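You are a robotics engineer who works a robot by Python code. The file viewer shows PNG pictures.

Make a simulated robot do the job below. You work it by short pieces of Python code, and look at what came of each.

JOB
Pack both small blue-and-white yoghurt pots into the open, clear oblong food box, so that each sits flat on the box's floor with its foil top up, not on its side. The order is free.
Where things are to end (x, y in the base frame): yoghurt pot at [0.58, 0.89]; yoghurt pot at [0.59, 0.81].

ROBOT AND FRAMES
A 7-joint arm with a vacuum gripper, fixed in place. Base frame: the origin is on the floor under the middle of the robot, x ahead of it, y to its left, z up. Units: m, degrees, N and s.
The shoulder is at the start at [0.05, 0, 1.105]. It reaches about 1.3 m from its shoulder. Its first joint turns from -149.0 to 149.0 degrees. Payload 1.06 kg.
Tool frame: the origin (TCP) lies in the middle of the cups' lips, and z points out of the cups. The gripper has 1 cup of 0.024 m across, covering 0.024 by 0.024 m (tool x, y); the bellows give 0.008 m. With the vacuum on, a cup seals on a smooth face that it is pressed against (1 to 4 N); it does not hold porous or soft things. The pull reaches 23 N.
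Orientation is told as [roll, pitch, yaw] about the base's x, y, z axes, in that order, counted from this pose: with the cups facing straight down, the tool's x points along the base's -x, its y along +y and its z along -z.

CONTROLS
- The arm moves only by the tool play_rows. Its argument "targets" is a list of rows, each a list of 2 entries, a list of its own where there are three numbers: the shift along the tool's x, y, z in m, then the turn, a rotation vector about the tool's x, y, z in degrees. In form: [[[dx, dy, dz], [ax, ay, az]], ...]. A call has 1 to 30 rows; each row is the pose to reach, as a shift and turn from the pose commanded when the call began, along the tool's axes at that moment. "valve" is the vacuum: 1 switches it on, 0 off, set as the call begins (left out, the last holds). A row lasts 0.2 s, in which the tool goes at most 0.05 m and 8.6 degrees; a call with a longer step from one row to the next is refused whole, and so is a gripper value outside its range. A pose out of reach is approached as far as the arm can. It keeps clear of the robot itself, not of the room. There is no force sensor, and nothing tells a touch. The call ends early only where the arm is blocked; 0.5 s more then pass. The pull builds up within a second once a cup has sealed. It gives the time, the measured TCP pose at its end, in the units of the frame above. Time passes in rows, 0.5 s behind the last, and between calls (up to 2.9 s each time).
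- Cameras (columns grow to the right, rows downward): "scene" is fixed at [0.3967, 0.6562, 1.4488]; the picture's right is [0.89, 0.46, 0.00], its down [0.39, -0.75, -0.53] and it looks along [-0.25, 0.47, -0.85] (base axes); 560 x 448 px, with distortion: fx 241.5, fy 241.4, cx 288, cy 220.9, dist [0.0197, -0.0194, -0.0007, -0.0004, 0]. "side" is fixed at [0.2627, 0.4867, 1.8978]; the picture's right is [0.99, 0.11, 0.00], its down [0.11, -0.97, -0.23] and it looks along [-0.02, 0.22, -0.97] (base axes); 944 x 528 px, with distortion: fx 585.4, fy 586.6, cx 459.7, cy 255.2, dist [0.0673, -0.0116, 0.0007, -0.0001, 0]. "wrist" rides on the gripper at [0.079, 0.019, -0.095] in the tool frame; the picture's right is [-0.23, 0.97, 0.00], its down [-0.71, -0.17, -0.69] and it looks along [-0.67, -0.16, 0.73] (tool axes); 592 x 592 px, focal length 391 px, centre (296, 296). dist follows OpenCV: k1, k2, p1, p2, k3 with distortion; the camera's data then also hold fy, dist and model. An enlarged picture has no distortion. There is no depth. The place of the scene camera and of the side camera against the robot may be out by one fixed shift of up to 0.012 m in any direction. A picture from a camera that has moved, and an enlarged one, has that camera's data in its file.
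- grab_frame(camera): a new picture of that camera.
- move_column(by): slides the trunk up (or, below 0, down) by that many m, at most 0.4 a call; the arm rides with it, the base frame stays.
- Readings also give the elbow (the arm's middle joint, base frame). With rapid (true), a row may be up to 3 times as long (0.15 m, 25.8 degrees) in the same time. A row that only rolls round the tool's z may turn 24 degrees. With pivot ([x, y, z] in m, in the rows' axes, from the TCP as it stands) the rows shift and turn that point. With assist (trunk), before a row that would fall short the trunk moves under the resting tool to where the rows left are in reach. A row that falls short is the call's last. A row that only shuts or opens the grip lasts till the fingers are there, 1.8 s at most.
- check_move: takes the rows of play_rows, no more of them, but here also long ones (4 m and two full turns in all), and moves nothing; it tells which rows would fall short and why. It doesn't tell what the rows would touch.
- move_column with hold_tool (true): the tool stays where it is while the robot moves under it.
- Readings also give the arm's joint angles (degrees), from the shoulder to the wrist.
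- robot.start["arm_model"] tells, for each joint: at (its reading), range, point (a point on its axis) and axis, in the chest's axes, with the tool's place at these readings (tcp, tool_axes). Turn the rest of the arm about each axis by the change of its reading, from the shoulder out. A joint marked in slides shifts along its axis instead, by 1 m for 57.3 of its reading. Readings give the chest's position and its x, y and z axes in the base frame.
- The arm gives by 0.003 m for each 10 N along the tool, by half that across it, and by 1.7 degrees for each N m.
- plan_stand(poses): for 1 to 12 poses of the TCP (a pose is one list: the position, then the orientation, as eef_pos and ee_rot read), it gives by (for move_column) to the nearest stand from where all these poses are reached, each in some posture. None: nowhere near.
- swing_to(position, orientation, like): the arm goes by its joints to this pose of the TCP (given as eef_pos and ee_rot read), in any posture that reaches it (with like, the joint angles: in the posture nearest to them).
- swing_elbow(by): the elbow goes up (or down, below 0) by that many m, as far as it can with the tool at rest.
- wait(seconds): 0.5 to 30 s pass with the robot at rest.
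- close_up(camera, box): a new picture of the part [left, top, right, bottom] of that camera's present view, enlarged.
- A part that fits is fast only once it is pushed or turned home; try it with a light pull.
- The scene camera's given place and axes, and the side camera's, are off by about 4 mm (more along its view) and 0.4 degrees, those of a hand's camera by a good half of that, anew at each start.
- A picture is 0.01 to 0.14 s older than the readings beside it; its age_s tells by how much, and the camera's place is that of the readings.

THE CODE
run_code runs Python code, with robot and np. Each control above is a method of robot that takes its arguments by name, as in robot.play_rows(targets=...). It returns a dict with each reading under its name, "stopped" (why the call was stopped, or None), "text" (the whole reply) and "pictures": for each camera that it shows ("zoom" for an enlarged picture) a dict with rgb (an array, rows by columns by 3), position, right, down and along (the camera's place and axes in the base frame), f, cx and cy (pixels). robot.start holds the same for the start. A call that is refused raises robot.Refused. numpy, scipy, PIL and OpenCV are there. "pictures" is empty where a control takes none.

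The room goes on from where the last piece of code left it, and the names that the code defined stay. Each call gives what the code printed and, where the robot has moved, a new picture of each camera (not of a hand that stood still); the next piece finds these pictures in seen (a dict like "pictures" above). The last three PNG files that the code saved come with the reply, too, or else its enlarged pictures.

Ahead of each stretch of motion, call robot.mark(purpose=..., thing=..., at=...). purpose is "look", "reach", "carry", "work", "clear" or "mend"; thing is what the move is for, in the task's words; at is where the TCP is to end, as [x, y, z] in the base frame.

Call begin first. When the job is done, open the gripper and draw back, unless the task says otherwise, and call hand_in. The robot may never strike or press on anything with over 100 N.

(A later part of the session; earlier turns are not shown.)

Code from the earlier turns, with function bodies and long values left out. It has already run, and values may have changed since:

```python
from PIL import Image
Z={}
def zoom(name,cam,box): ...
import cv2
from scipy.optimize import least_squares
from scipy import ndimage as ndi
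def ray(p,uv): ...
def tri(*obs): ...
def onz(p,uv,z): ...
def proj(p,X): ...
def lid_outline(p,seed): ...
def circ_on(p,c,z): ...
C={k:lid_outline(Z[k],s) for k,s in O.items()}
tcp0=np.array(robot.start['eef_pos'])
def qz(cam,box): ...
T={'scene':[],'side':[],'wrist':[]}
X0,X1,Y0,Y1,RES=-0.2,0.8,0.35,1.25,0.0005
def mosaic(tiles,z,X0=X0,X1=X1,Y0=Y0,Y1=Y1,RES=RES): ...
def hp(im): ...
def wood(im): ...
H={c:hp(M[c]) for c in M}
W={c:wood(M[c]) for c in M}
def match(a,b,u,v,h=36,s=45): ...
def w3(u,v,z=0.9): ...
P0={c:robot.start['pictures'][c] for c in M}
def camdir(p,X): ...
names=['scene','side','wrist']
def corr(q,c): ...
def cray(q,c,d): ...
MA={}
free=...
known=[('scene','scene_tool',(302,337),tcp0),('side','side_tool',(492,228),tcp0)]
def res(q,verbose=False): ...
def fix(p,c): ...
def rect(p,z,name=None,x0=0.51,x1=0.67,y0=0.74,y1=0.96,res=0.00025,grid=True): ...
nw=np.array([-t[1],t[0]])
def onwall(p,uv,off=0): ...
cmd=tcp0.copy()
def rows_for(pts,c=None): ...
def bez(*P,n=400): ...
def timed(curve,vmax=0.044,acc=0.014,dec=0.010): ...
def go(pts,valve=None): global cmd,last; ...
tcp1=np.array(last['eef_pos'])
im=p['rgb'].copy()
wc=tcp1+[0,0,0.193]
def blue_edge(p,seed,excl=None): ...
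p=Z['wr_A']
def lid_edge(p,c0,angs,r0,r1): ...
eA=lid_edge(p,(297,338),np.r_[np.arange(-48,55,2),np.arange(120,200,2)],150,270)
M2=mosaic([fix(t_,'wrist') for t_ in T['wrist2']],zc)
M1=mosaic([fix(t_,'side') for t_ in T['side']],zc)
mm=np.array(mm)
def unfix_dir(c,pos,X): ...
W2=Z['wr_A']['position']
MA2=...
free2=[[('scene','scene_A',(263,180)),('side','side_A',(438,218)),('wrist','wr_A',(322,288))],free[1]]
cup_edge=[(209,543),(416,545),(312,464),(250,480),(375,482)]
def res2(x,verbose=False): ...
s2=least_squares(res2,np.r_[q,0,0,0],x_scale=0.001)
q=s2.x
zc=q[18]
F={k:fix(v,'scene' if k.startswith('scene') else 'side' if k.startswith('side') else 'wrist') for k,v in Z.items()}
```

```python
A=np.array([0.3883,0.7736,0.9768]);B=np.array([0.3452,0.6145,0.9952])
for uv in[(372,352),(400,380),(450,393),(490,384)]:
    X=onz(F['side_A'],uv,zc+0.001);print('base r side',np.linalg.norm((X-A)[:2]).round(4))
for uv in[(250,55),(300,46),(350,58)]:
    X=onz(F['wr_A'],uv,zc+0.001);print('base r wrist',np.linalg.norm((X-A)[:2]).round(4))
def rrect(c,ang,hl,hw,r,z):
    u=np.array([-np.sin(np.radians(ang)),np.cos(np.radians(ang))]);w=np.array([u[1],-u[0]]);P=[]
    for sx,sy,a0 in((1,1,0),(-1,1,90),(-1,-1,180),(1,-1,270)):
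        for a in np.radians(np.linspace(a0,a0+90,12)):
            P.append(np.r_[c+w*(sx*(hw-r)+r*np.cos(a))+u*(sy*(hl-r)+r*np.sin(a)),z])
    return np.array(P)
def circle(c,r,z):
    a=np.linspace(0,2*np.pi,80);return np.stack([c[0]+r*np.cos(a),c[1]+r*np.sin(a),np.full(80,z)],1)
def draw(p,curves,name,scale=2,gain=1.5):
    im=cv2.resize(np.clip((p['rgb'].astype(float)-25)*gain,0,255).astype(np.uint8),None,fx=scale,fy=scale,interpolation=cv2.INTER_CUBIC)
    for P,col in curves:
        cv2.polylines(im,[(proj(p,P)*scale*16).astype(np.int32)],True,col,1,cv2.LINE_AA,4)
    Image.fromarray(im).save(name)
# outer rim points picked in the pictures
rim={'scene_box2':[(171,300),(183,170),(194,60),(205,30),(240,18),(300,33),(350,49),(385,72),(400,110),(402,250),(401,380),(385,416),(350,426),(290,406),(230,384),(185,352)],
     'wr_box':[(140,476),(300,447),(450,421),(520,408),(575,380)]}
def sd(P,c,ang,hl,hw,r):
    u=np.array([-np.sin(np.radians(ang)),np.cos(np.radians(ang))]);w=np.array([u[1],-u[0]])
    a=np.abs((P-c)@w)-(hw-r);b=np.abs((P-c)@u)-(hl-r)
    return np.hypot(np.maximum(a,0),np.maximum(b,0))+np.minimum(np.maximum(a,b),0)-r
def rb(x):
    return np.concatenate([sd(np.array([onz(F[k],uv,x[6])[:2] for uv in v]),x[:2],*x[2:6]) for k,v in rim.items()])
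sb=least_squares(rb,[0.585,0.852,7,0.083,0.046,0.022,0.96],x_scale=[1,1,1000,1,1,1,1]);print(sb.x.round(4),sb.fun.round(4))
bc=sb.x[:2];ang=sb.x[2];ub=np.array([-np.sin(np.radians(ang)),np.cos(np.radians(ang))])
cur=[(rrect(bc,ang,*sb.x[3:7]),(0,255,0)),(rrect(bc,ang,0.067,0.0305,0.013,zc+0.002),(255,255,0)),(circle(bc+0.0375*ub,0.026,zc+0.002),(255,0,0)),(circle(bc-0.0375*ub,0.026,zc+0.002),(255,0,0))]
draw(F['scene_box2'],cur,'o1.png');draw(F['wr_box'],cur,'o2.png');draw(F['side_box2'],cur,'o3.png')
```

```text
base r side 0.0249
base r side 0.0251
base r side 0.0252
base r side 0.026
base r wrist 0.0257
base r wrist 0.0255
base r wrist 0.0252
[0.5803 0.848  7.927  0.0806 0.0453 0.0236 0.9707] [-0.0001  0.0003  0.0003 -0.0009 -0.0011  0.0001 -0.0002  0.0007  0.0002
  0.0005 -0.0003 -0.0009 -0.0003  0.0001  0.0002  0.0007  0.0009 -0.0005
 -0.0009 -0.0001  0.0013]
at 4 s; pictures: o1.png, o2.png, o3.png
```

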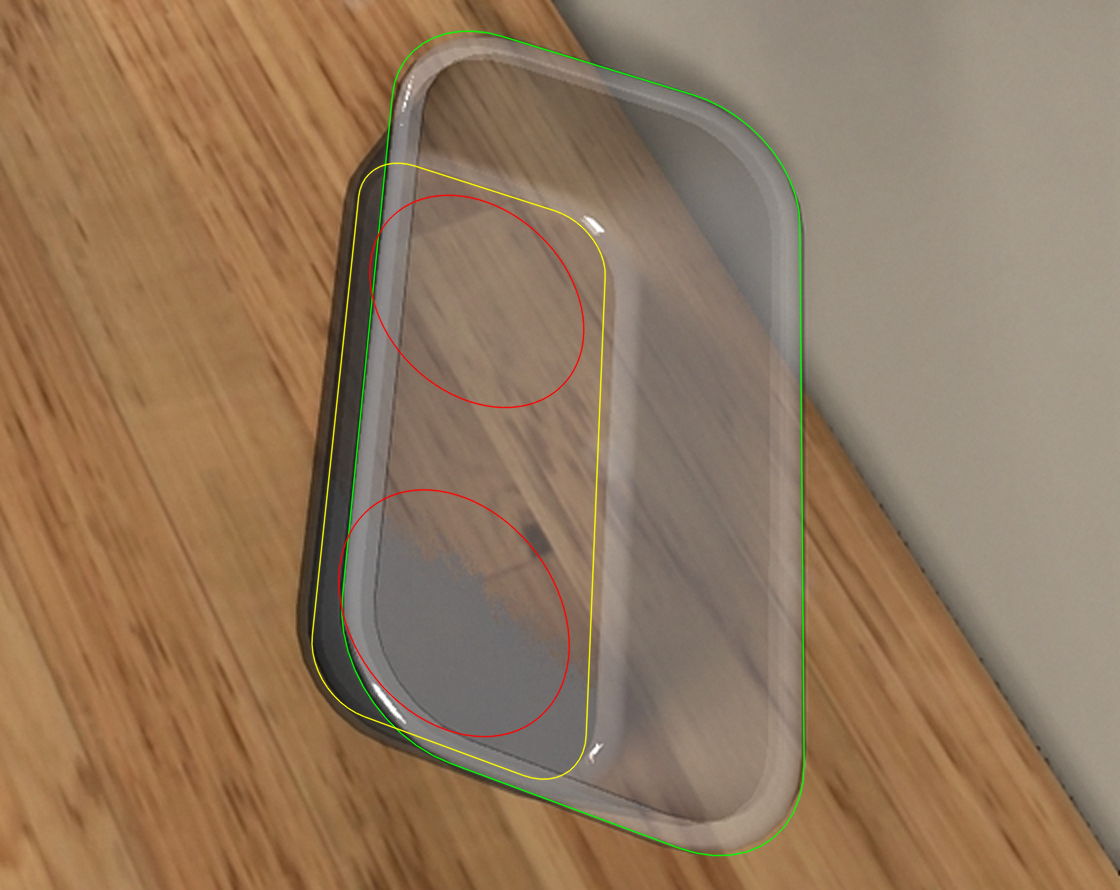

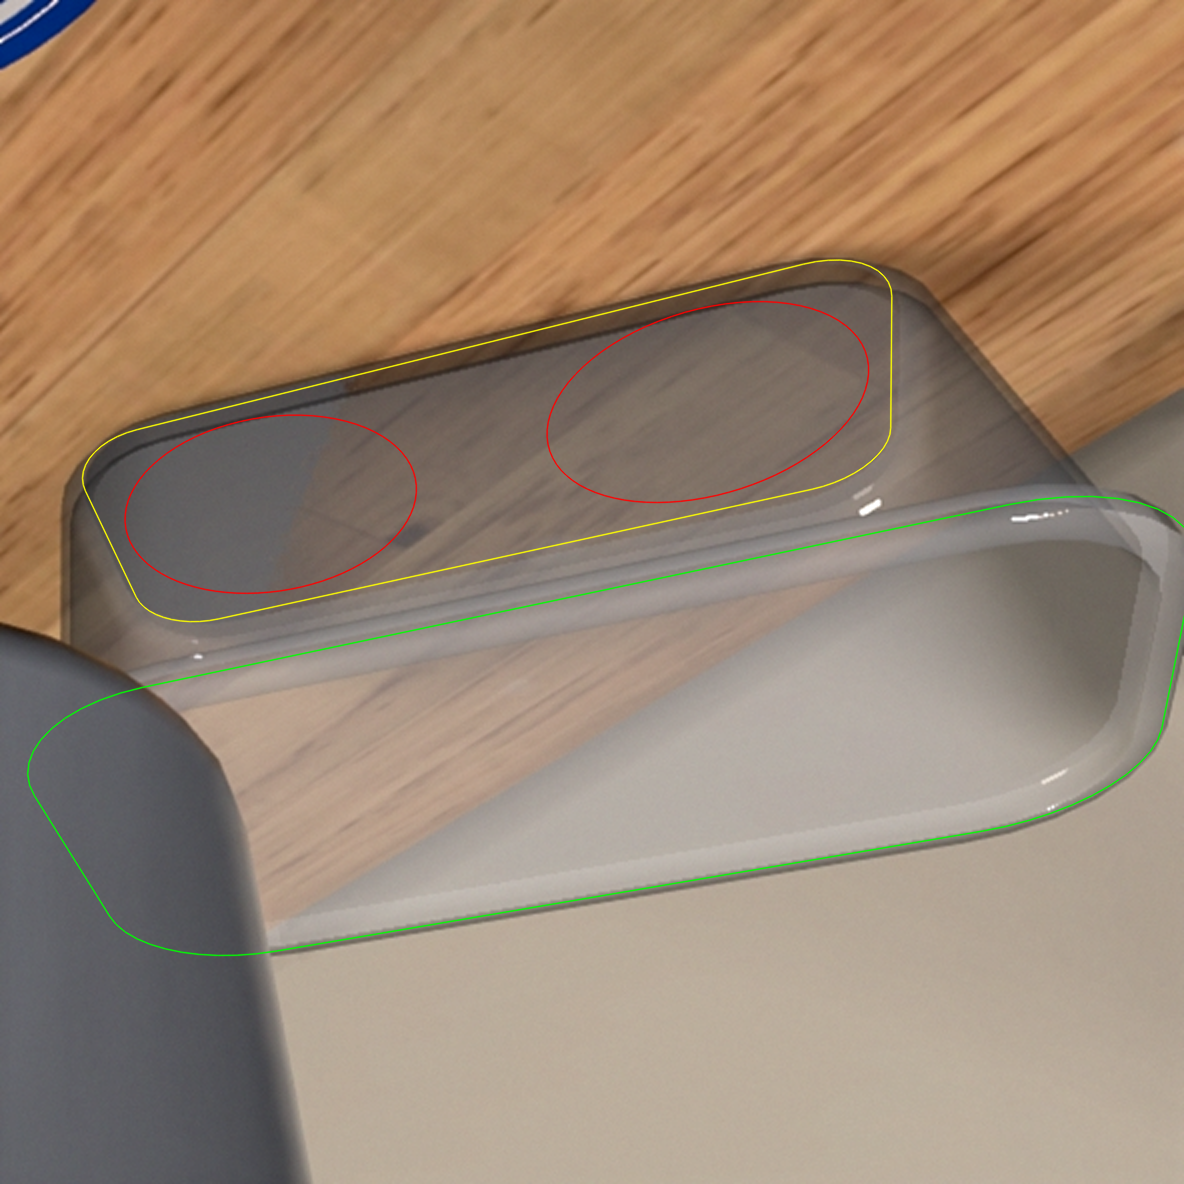

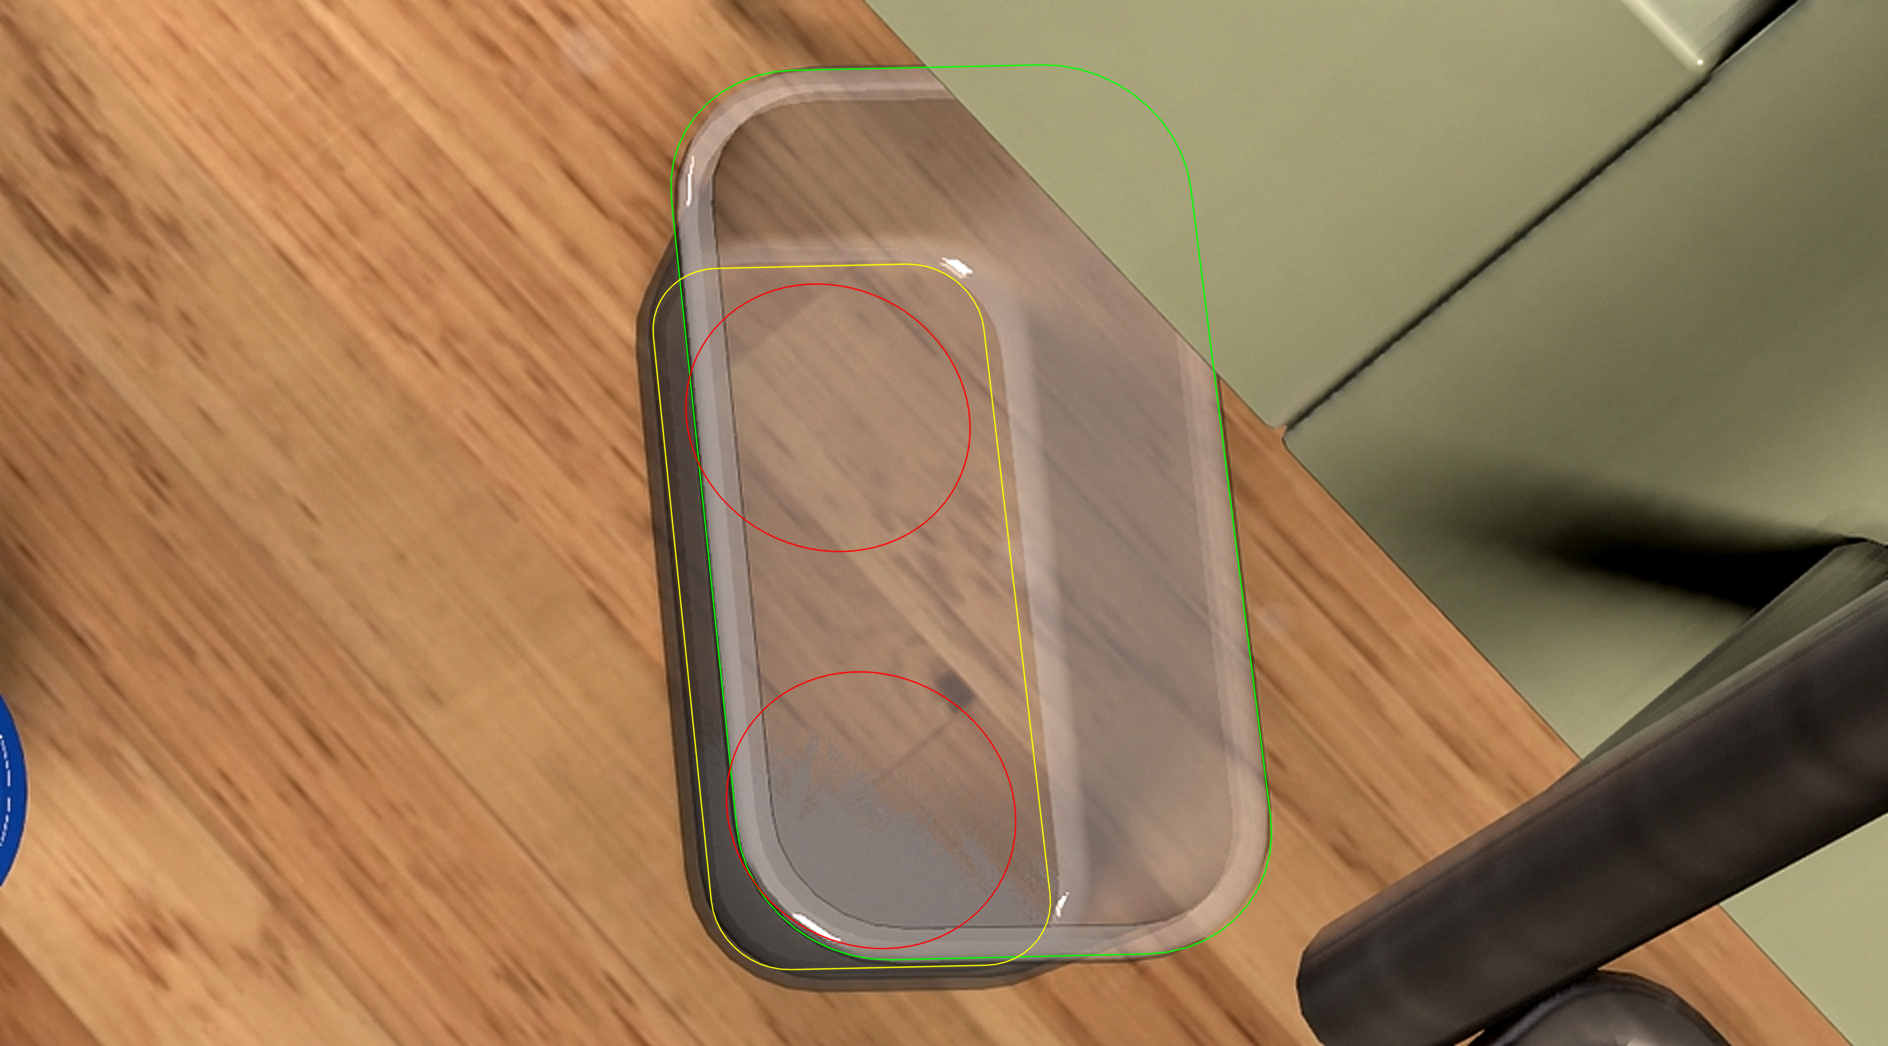

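```python
fl={'wr_box':[(45,247),(60,228),(85,219),(170,198),(260,178),(370,149),(410,142),(440,146),(449,180),(448,220),(435,238),(400,250),(300,272),(200,295),(100,313),(75,305),(57,275)],
    'side_box2':[(400,130),(455,130),(485,143),(500,170),(512,280),(527,420)],
    'scene_box2':[(230,89),(270,103),(297,120),(307,145),(303,250),(298,350)]}
ims=[]
for k in('wr_box','scene_box2','side_box2'):
    im=rect(F[k],zc+0.001,x0=0.52,x1=0.65,y0=0.76,y1=0.94,res=0.00025)
    ims.append(im)
def rf(x):
    return np.concatenate([sd(np.array([onz(F[k],uv,zc+0.001)[:2] for uv in v]),x[:2],*x[2:6]) for k,v in fl.items()])
sf=least_squares(rf,[0.585,0.852,7,0.067,0.03,0.013],x_scale=[1,1,1000,1,1,1],loss='soft_l1',f_scale=0.0005);print(sf.x.round(4),sf.fun.round(4))
for im in ims:
    P=rrect(sf.x[:2],*sf.x[2:6],0)
    uv=np.stack([(P[:,0]-0.52)/0.00025,(0.94-P[:,1])/0.00025],1)
    for a in uv[::2]: cv2.circle(im,(int(a[0]),int(a[1])),1,(255,255,0),-1)
Image.fromarray(np.hstack(ims)).save('fl.png')
```

```text
[0.5847 0.8491 7.567  0.0678 0.029  0.0149] [ 0.0003 -0.0001 -0.      0.0002 -0.0006  0.0006 -0.0004  0.0001  0.0003
  0.0007  0.0021  0.0009  0.0013  0.0023  0.0011 -0.0003 -0.0002  0.0004
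  0.     -0.0008 -0.0002 -0.0002 -0.0004 -0.0003 -0.0008 -0.0016 -0.0005
 -0.0002 -0.0004]
at 4 s; pictures: fl.png
```

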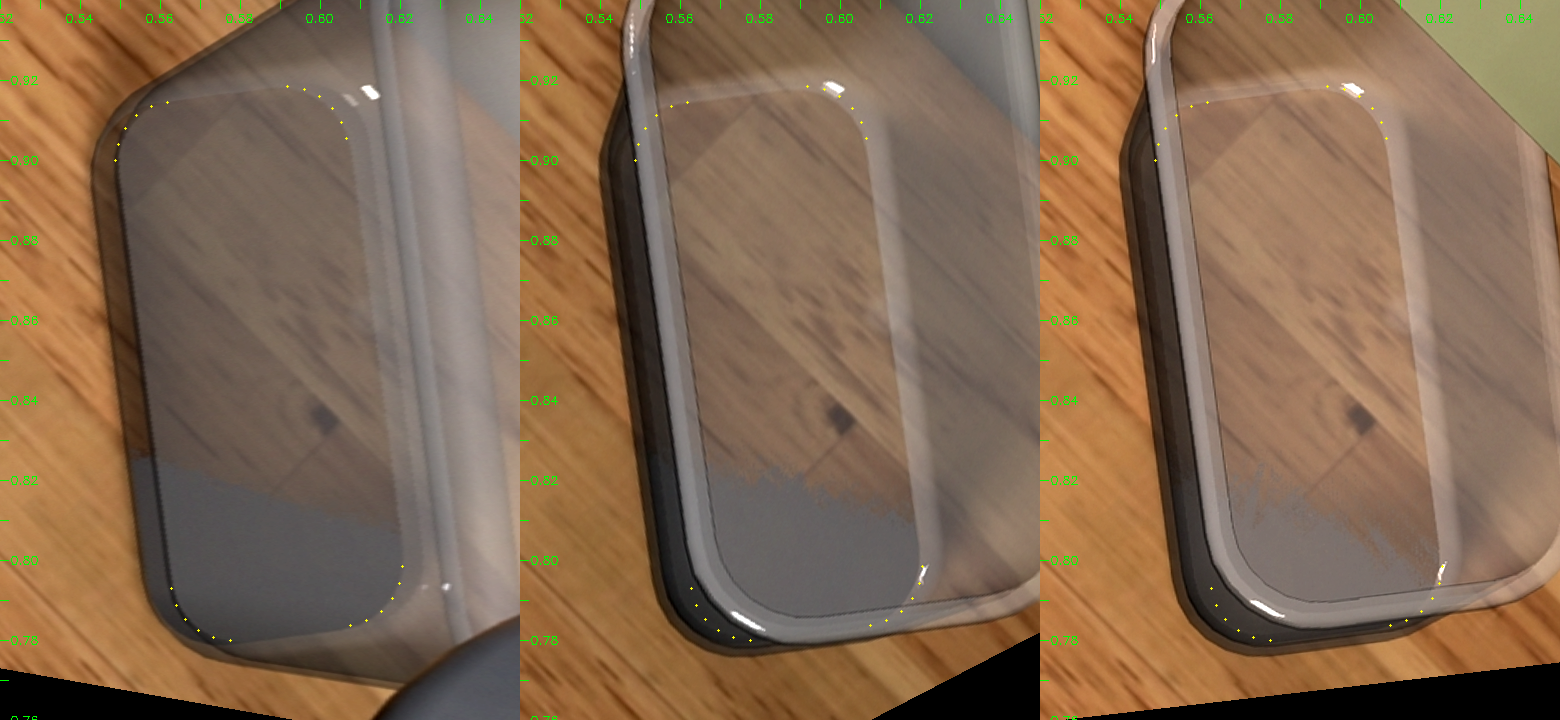

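```python
bc=np.array([0.5842,0.8492]);ang=7.6;ub=np.array([-np.sin(np.radians(ang)),np.cos(np.radians(ang))])
far=bc+0.038*ub;near=bc-0.038*ub;print(far,near)
off=np.array([0.0011,0.0004,0])
tgt=A-off+[0,0,-0.0045]
robot.mark(purpose='reach',thing='yoghurt pot on the counter',at=[float(a) for a in A])
pts=[np.r_[tgt[:2],z] for z in(1.003,0.989,0.980,0.975,tgt[2])]
go(pts,valve=1);print(last['text'])
```

```text
[0.57917426 0.88686619] [0.58922574 0.81153381]
5 rows; cmd [0.3872 0.7732 0.9723] | pos [0.3875, 0.7726, 0.9765] [0.0, 0.0, 0.0] stopped None | joints [-66.4, 94.4, 10.5, 10.5, 0.0, -94.3, 66.4] chest [-0.0017, 0.0001, 1.1056]
t: 4.9
eef_pos: [0.3875, 0.7726, 0.9765]
ee_rot: [0.0, 0.0, 0.0]
joint angles: [-66.4, 94.4, 10.5, 10.5, 0.0, -94.3, 66.4]
elbow: [0.347, 0.6846, 1.1602]
joints allow a turn about the tool's z of: [100.0, -230.0]
trunk travel left (down, up): [-0.6, 0.11]
chest position: [-0.0017, 0.0001, 1.1056]
chest axes: [[1.0, 0.0, 0.0004], [0.0, 1.0, 0.0006], [-0.0004, -0.0006, 1.0]]
at 5 s; pictures: scene, wrist, side
```

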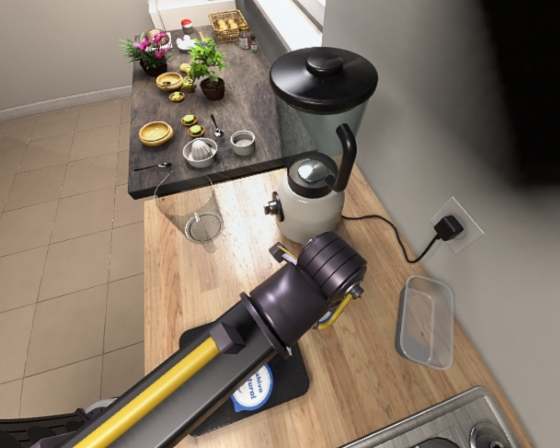

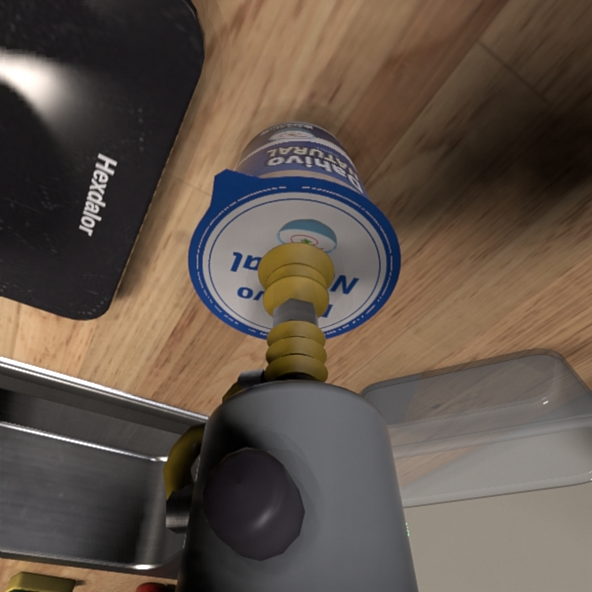

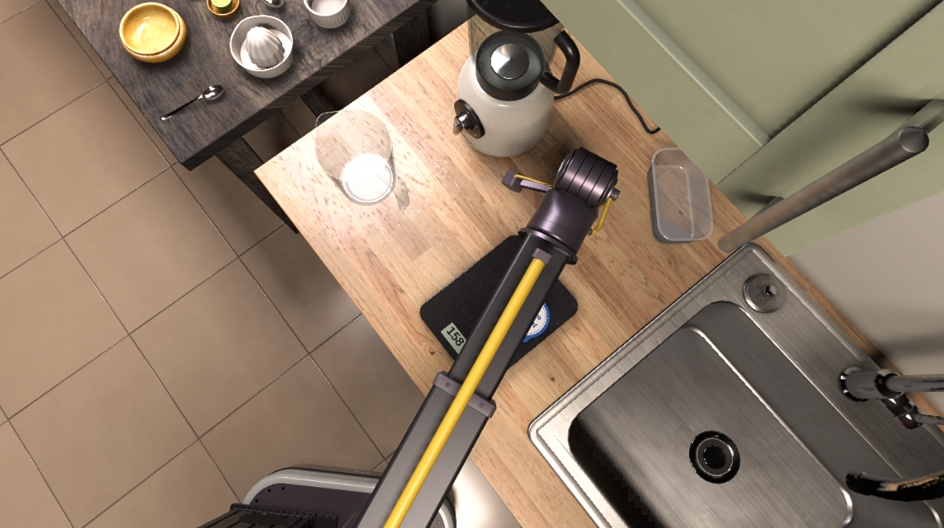

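```python
def zf(name,cam,box):
    p=robot.close_up(camera=cam,box=box)['pictures']['zoom'];Z[name]=p;F[name]=fix(p,cam);Image.fromarray(p['rgb']).save(name+'.png');return F[name]
p=zf('wr_A2','wrist',[170,110,420,360]);tcp2=np.array(last['eef_pos'])
e2=lid_edge(p,(297,345),np.r_[np.arange(-70,62,2),np.arange(118,205,2)],120,280)
for dz in(-0.002,0,0.002):
    a=circ_on(p,np.repeat(e2,3,0),tcp2[2]+dz);print(dz,(a[0]-[*tcp2[:2],0]).round(4),round(a[1],5))
for a,b in(((329,219),(576,157)),((281,256),(484,152))):
    X,e=tri((F['scene_tool'],a),(F['side_tool'],b));print((X-tcp0).round(3),e)
p=F['scene_wall'];wp=np.array([onz(p,uv,zc) for uv in[(66,56),(140,172),(222,298),(318,443)]]);dw=(wp[:,:2]@nw).mean();print('wall dist',dw-far@nw)
```

```text
-0.002 [ 0.0045 -0.0007  0.0355] 4e-05
0 [ 0.0029 -0.0003  0.0348] 4e-05
0.002 [0.0012 0.0001 0.0341] 4e-05
[ 0.045 -0.001  0.057] [0.0126, 0.0126]
[ 0.014 -0.001  0.04 ] [0.0037, 0.0037]
wall dist 0.06170387803117028
at 5 s; pictures: wr_A2.png
```

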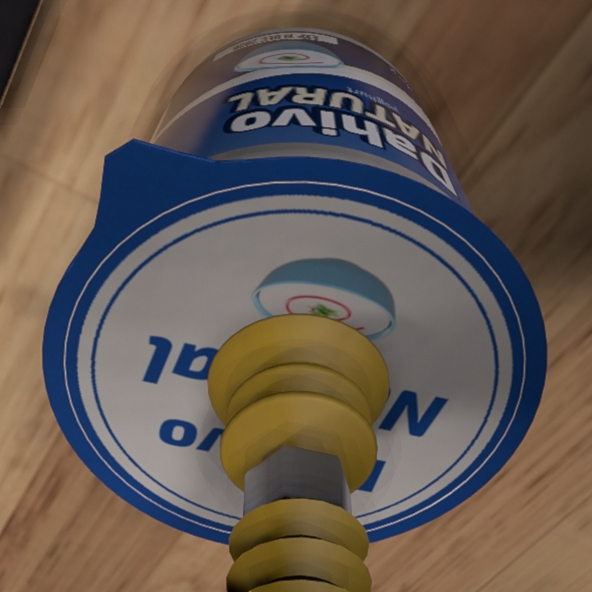

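```python
inh=np.array([0.0012,0.0])
end=np.r_[far-inh-[0.0008,0.0],1.052]
path=timed(bez(cmd,cmd+[0,0,0.10],[0.44,0.805,1.11],np.r_[end[:2]-[0.004,0.002],1.095],end),vmax=0.04,acc=0.008,dec=0.007);print(path.round(3))
robot.mark(purpose='carry',thing='yoghurt pot from the counter',at=[float(far[0]),float(far[1]),0.979])
go(path)
```

```text
[[0.387 0.773 0.98 ]
 [0.388 0.774 0.996]
 [0.393 0.777 1.019]
 [0.406 0.785 1.047]
 [0.432 0.8   1.072]
 [0.465 0.82  1.084]
 [0.498 0.84  1.088]
 [0.528 0.858 1.085]
 [0.551 0.872 1.078]
 [0.567 0.881 1.069]
 [0.575 0.886 1.059]
 [0.577 0.887 1.052]]
12 rows; cmd [0.5772 0.8869 1.052 ] | pos [0.5779, 0.886, 1.0507] [-0.1, 0.1, 0.1] stopped None | joints [-59.2, 97.7, 16.1, 16.1, 0.0, -97.7, 59.2] chest [0.0001, 0.0002, 1.1042]
at 8 s; pictures: scene, wrist, side
```

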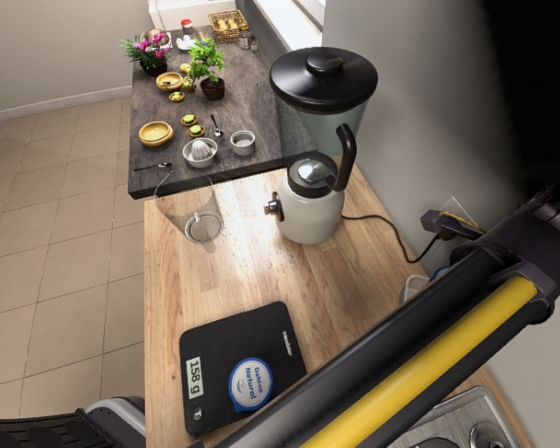

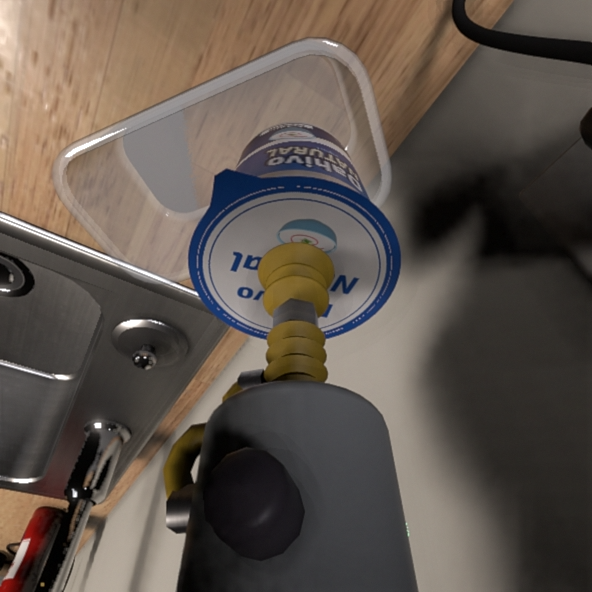

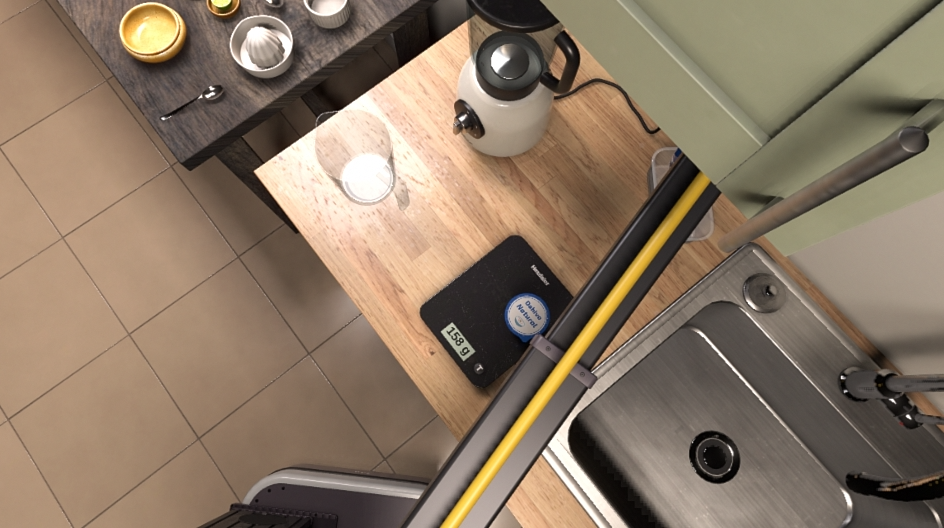

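```python
p=zf('wr_pl1','wrist',[40,10,420,390]);tcp3=np.array(last['eef_pos'])
pc=tcp3[:2]+inh
cur=[(rrect(bc,ang,0.0815,0.0455,0.023,0.967),(0,255,0)),(rrect(bc,ang,0.0675,0.029,0.015,zc+0.001),(255,255,0)),(circle(pc,0.0255,zc+0.002),(255,0,0)),(circle(pc,0.0255,tcp3[2]-0.066),(255,0,255)),(circle(pc,0.0342,tcp3[2]+0.001),(255,0,255))]
draw(p,cur,'o1.png',gain=1.3)
```

```text
at 8 s; pictures: wr_pl1.png, o1.png
```

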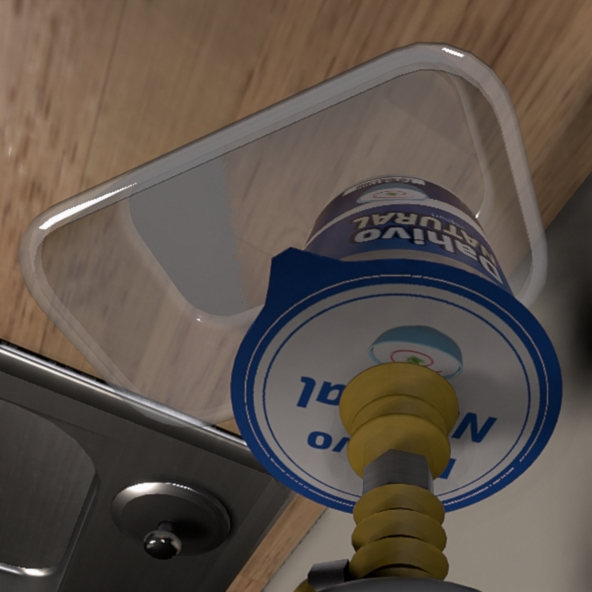

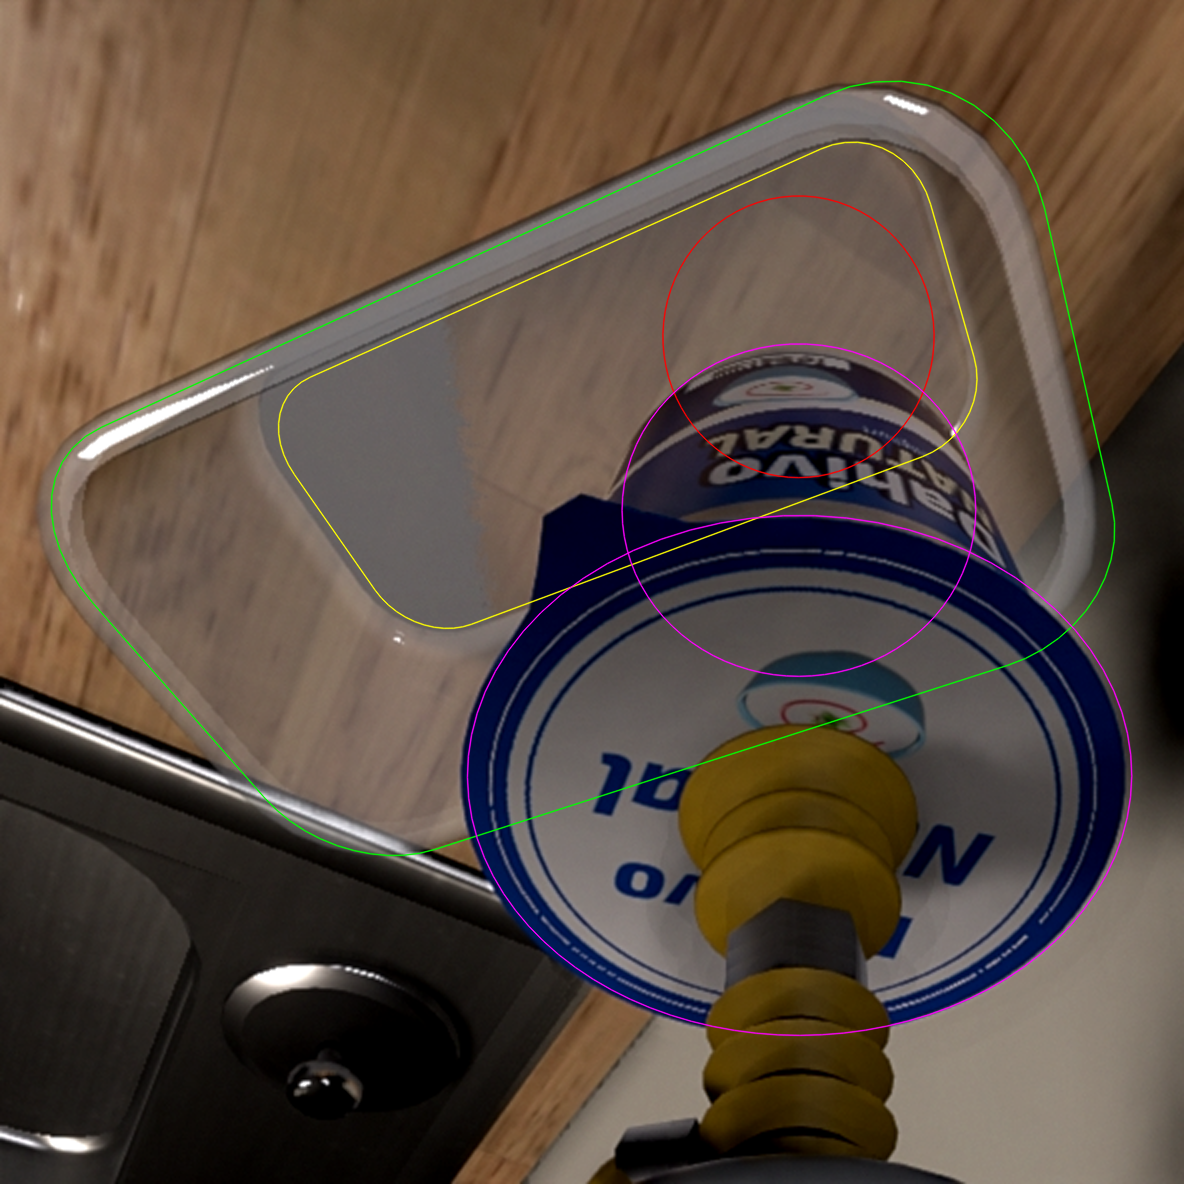

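```python
xy=cmd[:2]+[-0.0002,-0.0003]
pts=[np.r_[xy,z] for z in(1.044,1.028,1.011,0.997,0.987,0.981,0.9778)]
robot.mark(purpose='carry',thing='yoghurt pot from the counter',at=[float(far[0]),float(far[1]),0.979])
go(pts)
p=zf('wr_pl1b','wrist',[20,40,440,460]);tcp4=np.array(last['eef_pos'])
```

```text
7 rows; cmd [0.577  0.8866 0.9778] | pos [0.577, 0.8863, 0.9809] [0.0, 0.0, 0.1] stopped None | joints [-59.3, 93.8, 15.9, 15.9, 0.0, -93.7, 59.2] chest [-0.0003, -0.0003, 1.1044]
at 9 s; pictures: scene, wrist, side, wr_pl1b.png
```

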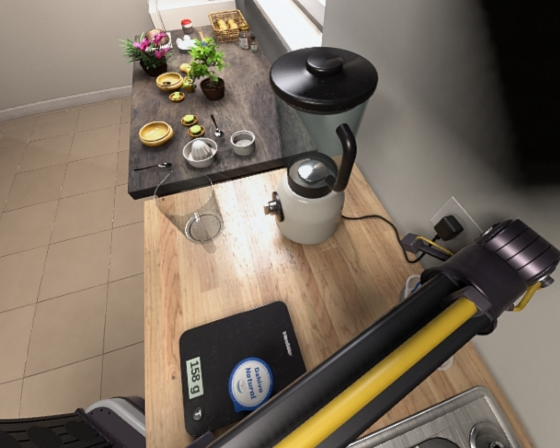

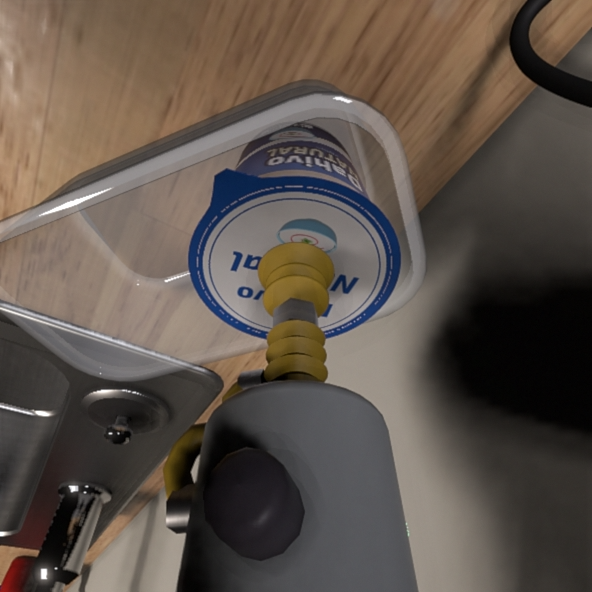

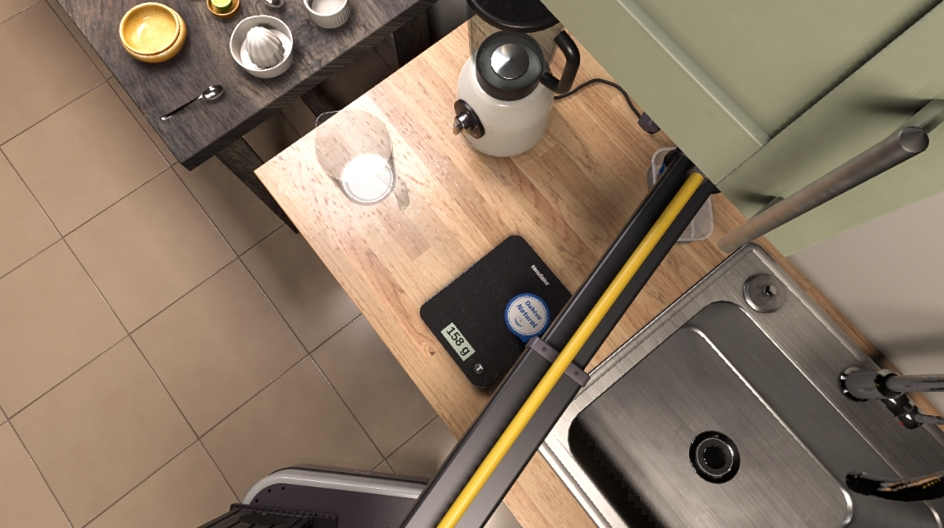

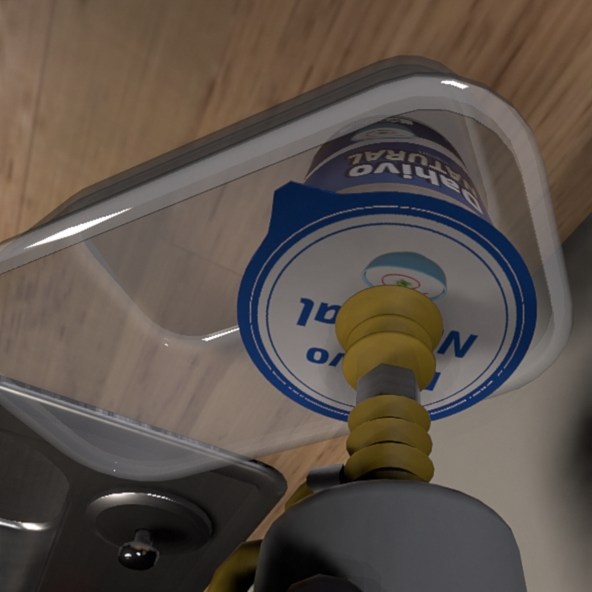

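```python
pc=tcp4[:2]+inh
bc2=bc+[-0.0003,-0.001]
cur=[(rrect(bc2,ang,0.0815,0.0455,0.023,0.966),(0,255,0)),(rrect(bc2,ang,0.0675,0.029,0.015,zc+0.001),(255,255,0)),(circle(pc,0.0255,tcp4[2]-0.066),(255,0,255)),(circle(pc,0.0342,tcp4[2]+0.001),(255,0,255))]
draw(p,cur,'o1.png',gain=1.3)
p2=robot.close_up(camera='side',box=[630,140,730,250])['pictures']['zoom']
Image.fromarray(np.vstack([p2['rgb'],cv2.addWeighted(p2['rgb'],0.5,Z['side_box2']['rgb'],0.5,0)])).save('o2.png')
```

```text
at 9 s; pictures: o1.png, o2.png
```

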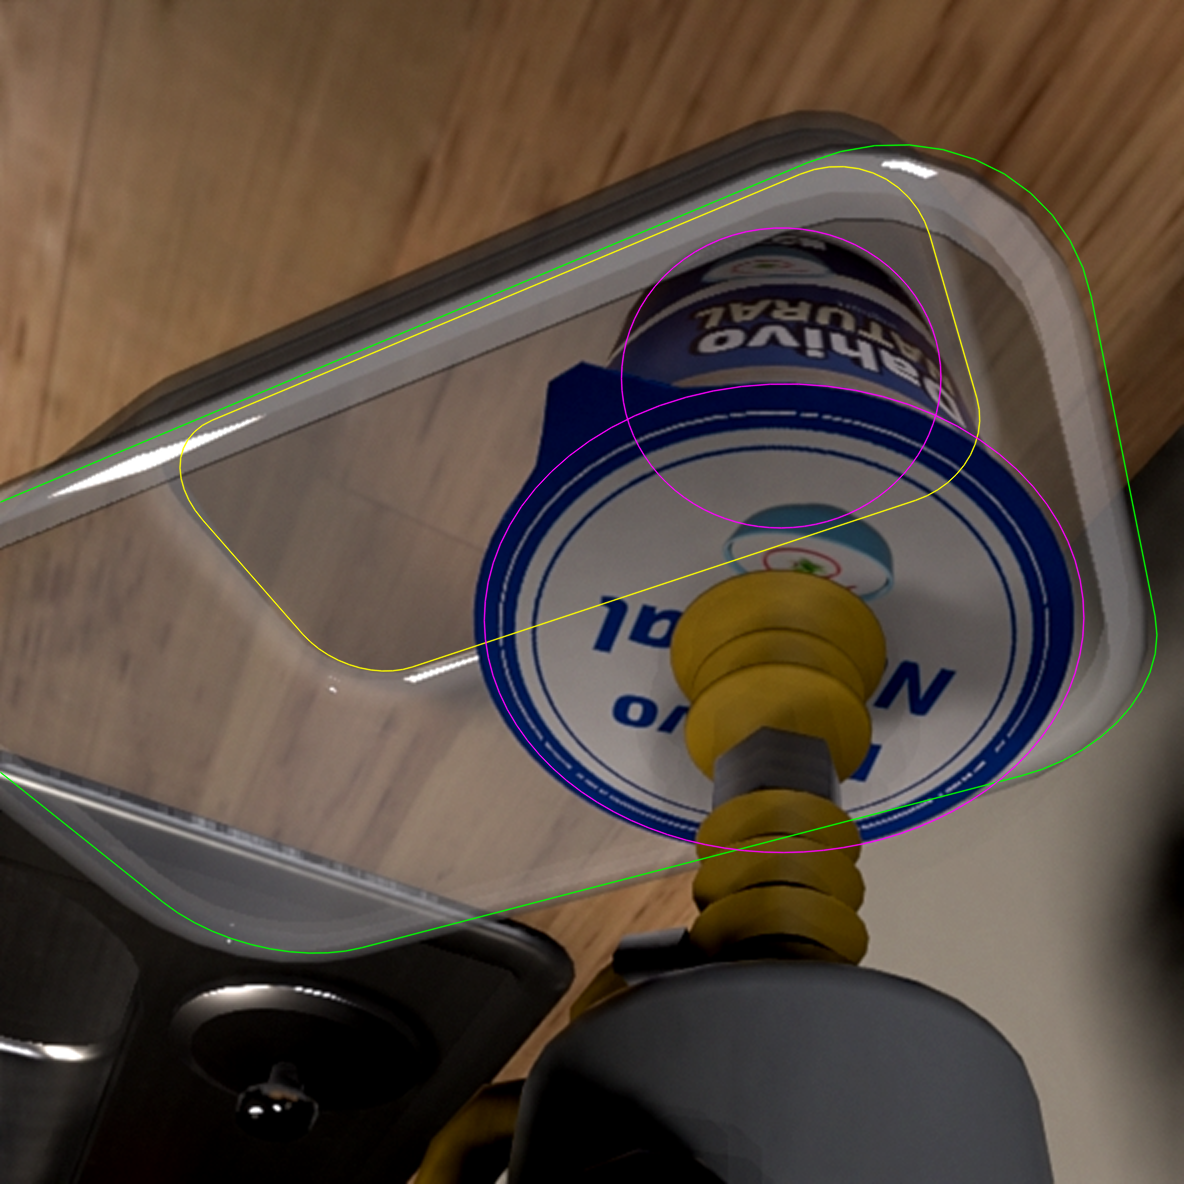

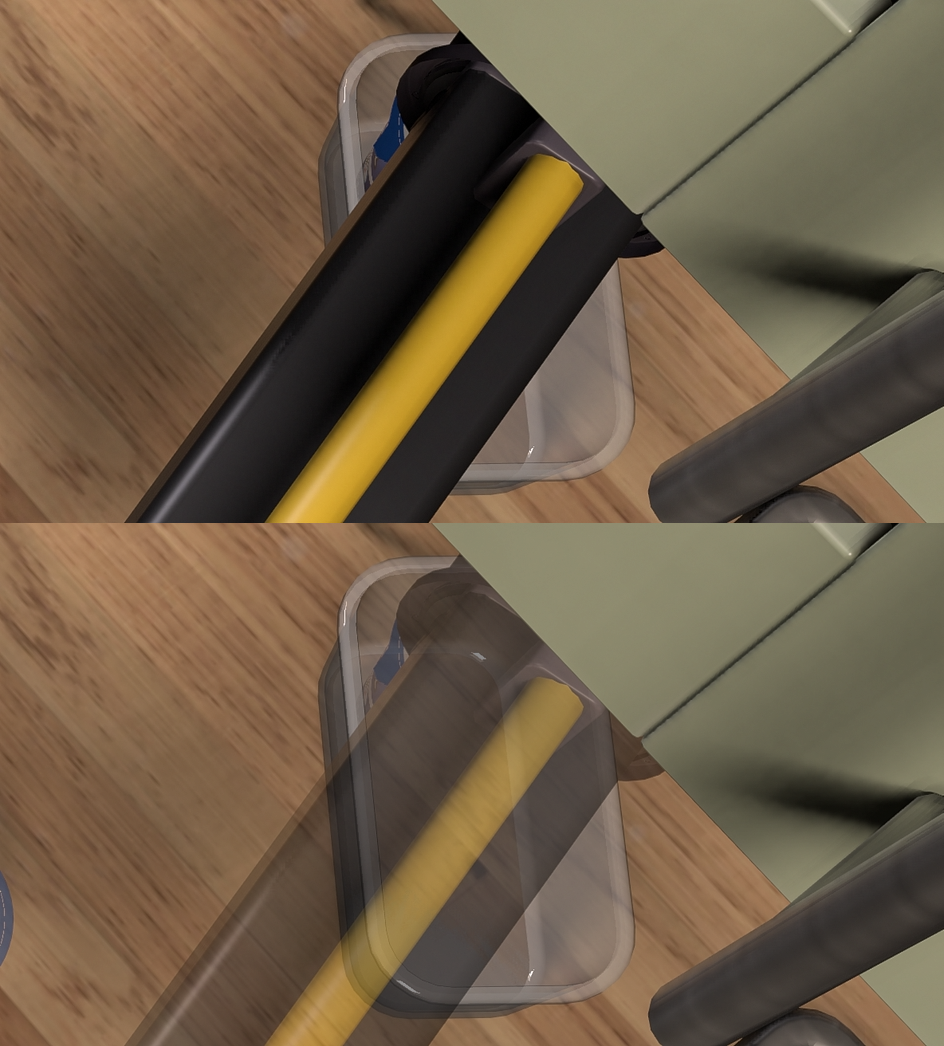

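```python
robot.mark(purpose='clear',thing='yoghurt pot from the counter',at=[float(cmd[0]),float(cmd[1]),1.02])
xy=cmd[:2].copy()
go([np.r_[xy,0.979],np.r_[xy,0.9805]],valve=0)
preB=B+[-0.0003,0,0.03]
path=timed(bez(cmd,cmd+[0,0,0.075],[0.55,0.855,1.075],[0.37,0.64,1.085],preB+[0,0,0.045],preB),acc=0.011,dec=0.010);print(path.round(3))
robot.mark(purpose='reach',thing='yoghurt pot on the scale',at=[float(a) for a in B])
go(path)
zf('scene_in1','scene',[380,255,480,375]);zf('wr_B','wrist',[170,70,420,320]);tcp5=np.array(last['eef_pos'])
```

```text
2 rows; cmd [0.577  0.8866 0.9805] | pos [0.5771, 0.8864, 0.9797] [0.0, 0.0, 0.1] stopped None | joints [-59.3, 93.8, 15.8, 15.8, 0.0, -93.6, 59.2] chest [0.0, 0.0001, 1.1042]
[[0.577 0.886 0.991]
 [0.573 0.882 1.012]
 [0.56  0.866 1.036]
 [0.534 0.836 1.053]
 [0.507 0.804 1.062]
 [0.479 0.771 1.068]
 [0.452 0.738 1.07 ]
 [0.424 0.705 1.071]
 [0.396 0.673 1.069]
 [0.37  0.643 1.062]
 [0.353 0.623 1.051]
 [0.346 0.615 1.035]
 [0.345 0.614 1.025]]
13 rows; cmd [0.3449 0.6145 1.0252] | pos [0.3447, 0.6135, 1.0248] [0.0, 0.0, 0.1] stopped None | joints [-64.4, 99.5, 6.0, 6.0, 0.0, -99.3, 64.3] chest [0.0, 0.0, 1.1042]
at 13 s; pictures: scene, wrist, side, scene_in1.png, wr_B.png
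```

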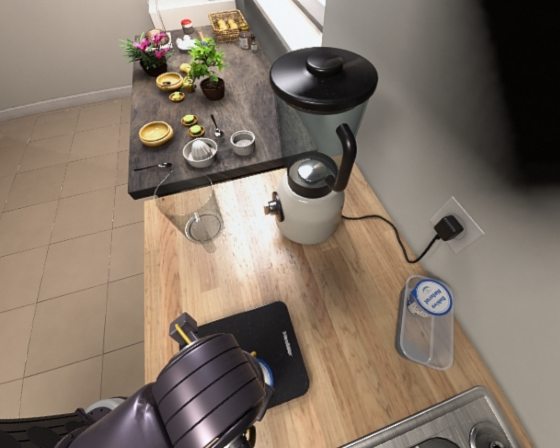

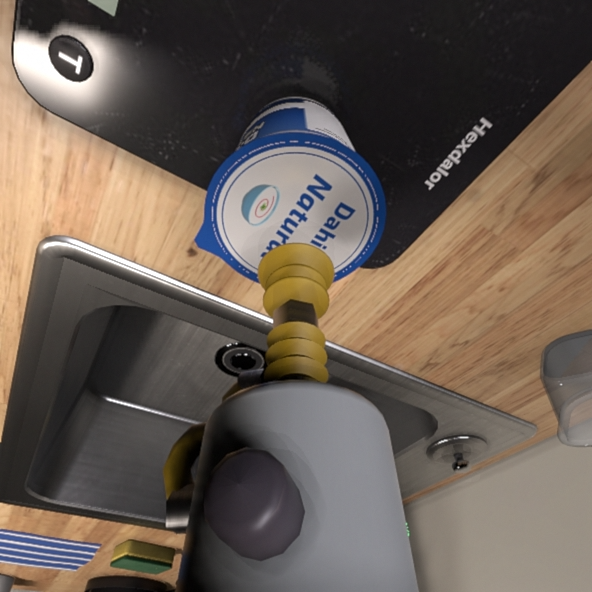

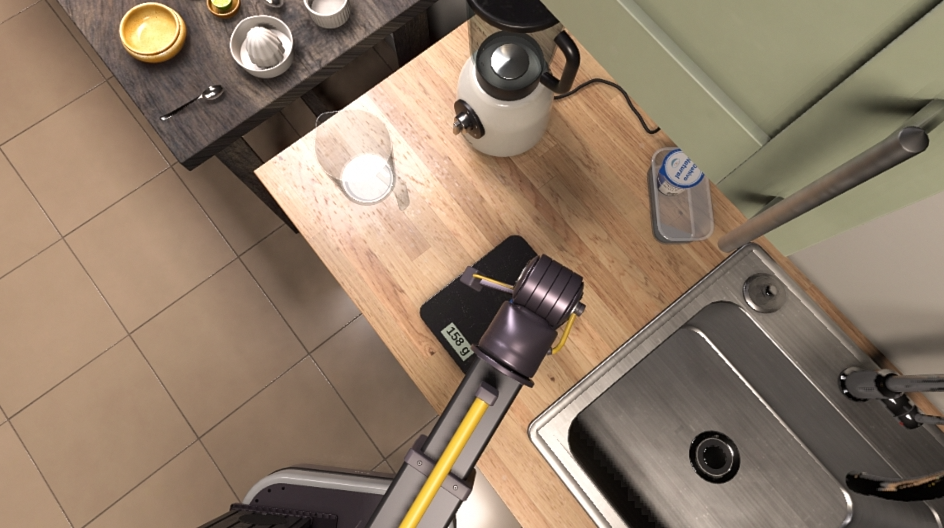

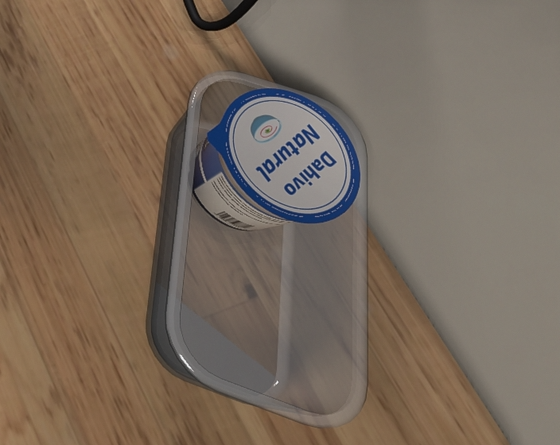

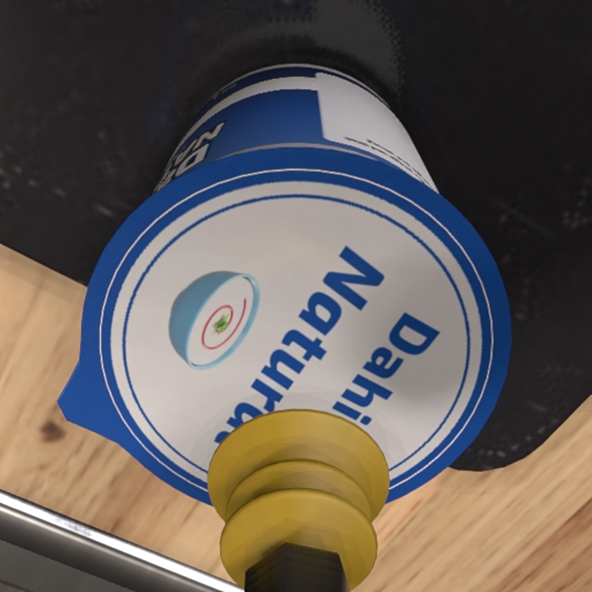

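```python
c1=lid_outline(F['scene_in1'],(290,155))
for z in(0.977,0.979,0.981):
    a=circ_on(F['scene_in1'],c1,z);print('pot1',z,a[0].round(4),round(a[1],5),'along/across',((a[0][:2]-bc)@ub).round(4),((a[0][:2]-bc)@[ub[1],-ub[0]]).round(4))
eB=lid_edge(F['wr_B'],(297,325),np.r_[np.arange(-30,55,2),np.arange(122,145,2),np.arange(180,215,2)],120,260)
for z in(0.994,0.996,0.998):
    a=circ_on(F['wr_B'],np.repeat(eB,3,0),z);print('B',z,a[0].round(4),round(a[1],5))
print(tri((F['scene_B'],(237,225)),(F['side_B'],(415,285)),(F['wr_B'],(222,323))))
```

```text
pot1 0.977 [0.5791 0.8891 0.0342] 0.00011 along/across 0.0403 0.0002
pot1 0.979 [0.5783 0.8882 0.0341] 0.00011 along/across 0.0394 -0.0007
pot1 0.981 [0.5775 0.8872 0.0339] 0.00011 along/across 0.0385 -0.0016
B 0.994 [0.3469 0.6139 0.0348] 6e-05
B 0.996 [0.3456 0.6142 0.0343] 6e-05
B 0.998 [0.3444 0.6145 0.0338] 6e-05
(array([0.33558182, 0.60492844, 0.99644776]), [0.0004, 0.0003, 0.0002])
at 13 s; pictures: none, as the robot has not moved
```

```python
B=np.array([0.3454,0.6143,0.9957])
xy=np.array([0.3454,0.6149])
robot.mark(purpose='reach',thing='yoghurt pot on the scale',at=[float(a) for a in B])
go([np.r_[xy,z] for z in(1.015,1.004,0.998,0.9945,0.9922)],valve=1)
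p=zf('wr_B2','wrist',[170,110,420,360]);tcp6=np.array(last['eef_pos'])
e2=lid_edge(p,(297,345),np.r_[np.arange(-35,62,2),np.arange(118,140,2),np.arange(180,215,2)],120,280)
for dz in(0,0.001,0.002):
    a=circ_on(p,np.repeat(e2,3,0),tcp6[2]+dz);print(dz,(a[0]-[*tcp6[:2],0]).round(4),round(a[1],5))
```

```text
5 rows; cmd [0.3454 0.6149 0.9922] | pos [0.3467, 0.616, 0.9949] [0.3, -0.1, 0.1] stopped None | joints [-64.3, 96.9, 5.9, 5.9, 0.0, -96.7, 64.3] chest [0.0004, -0.0007, 1.1053]
0 [-0.002  -0.0021  0.034 ] 5e-05
0.001 [-0.0028 -0.0019  0.0337] 5e-05
0.002 [-0.0036 -0.0017  0.0333] 5e-05
at 14 s; pictures: scene, wrist, side, wr_B2.png
```

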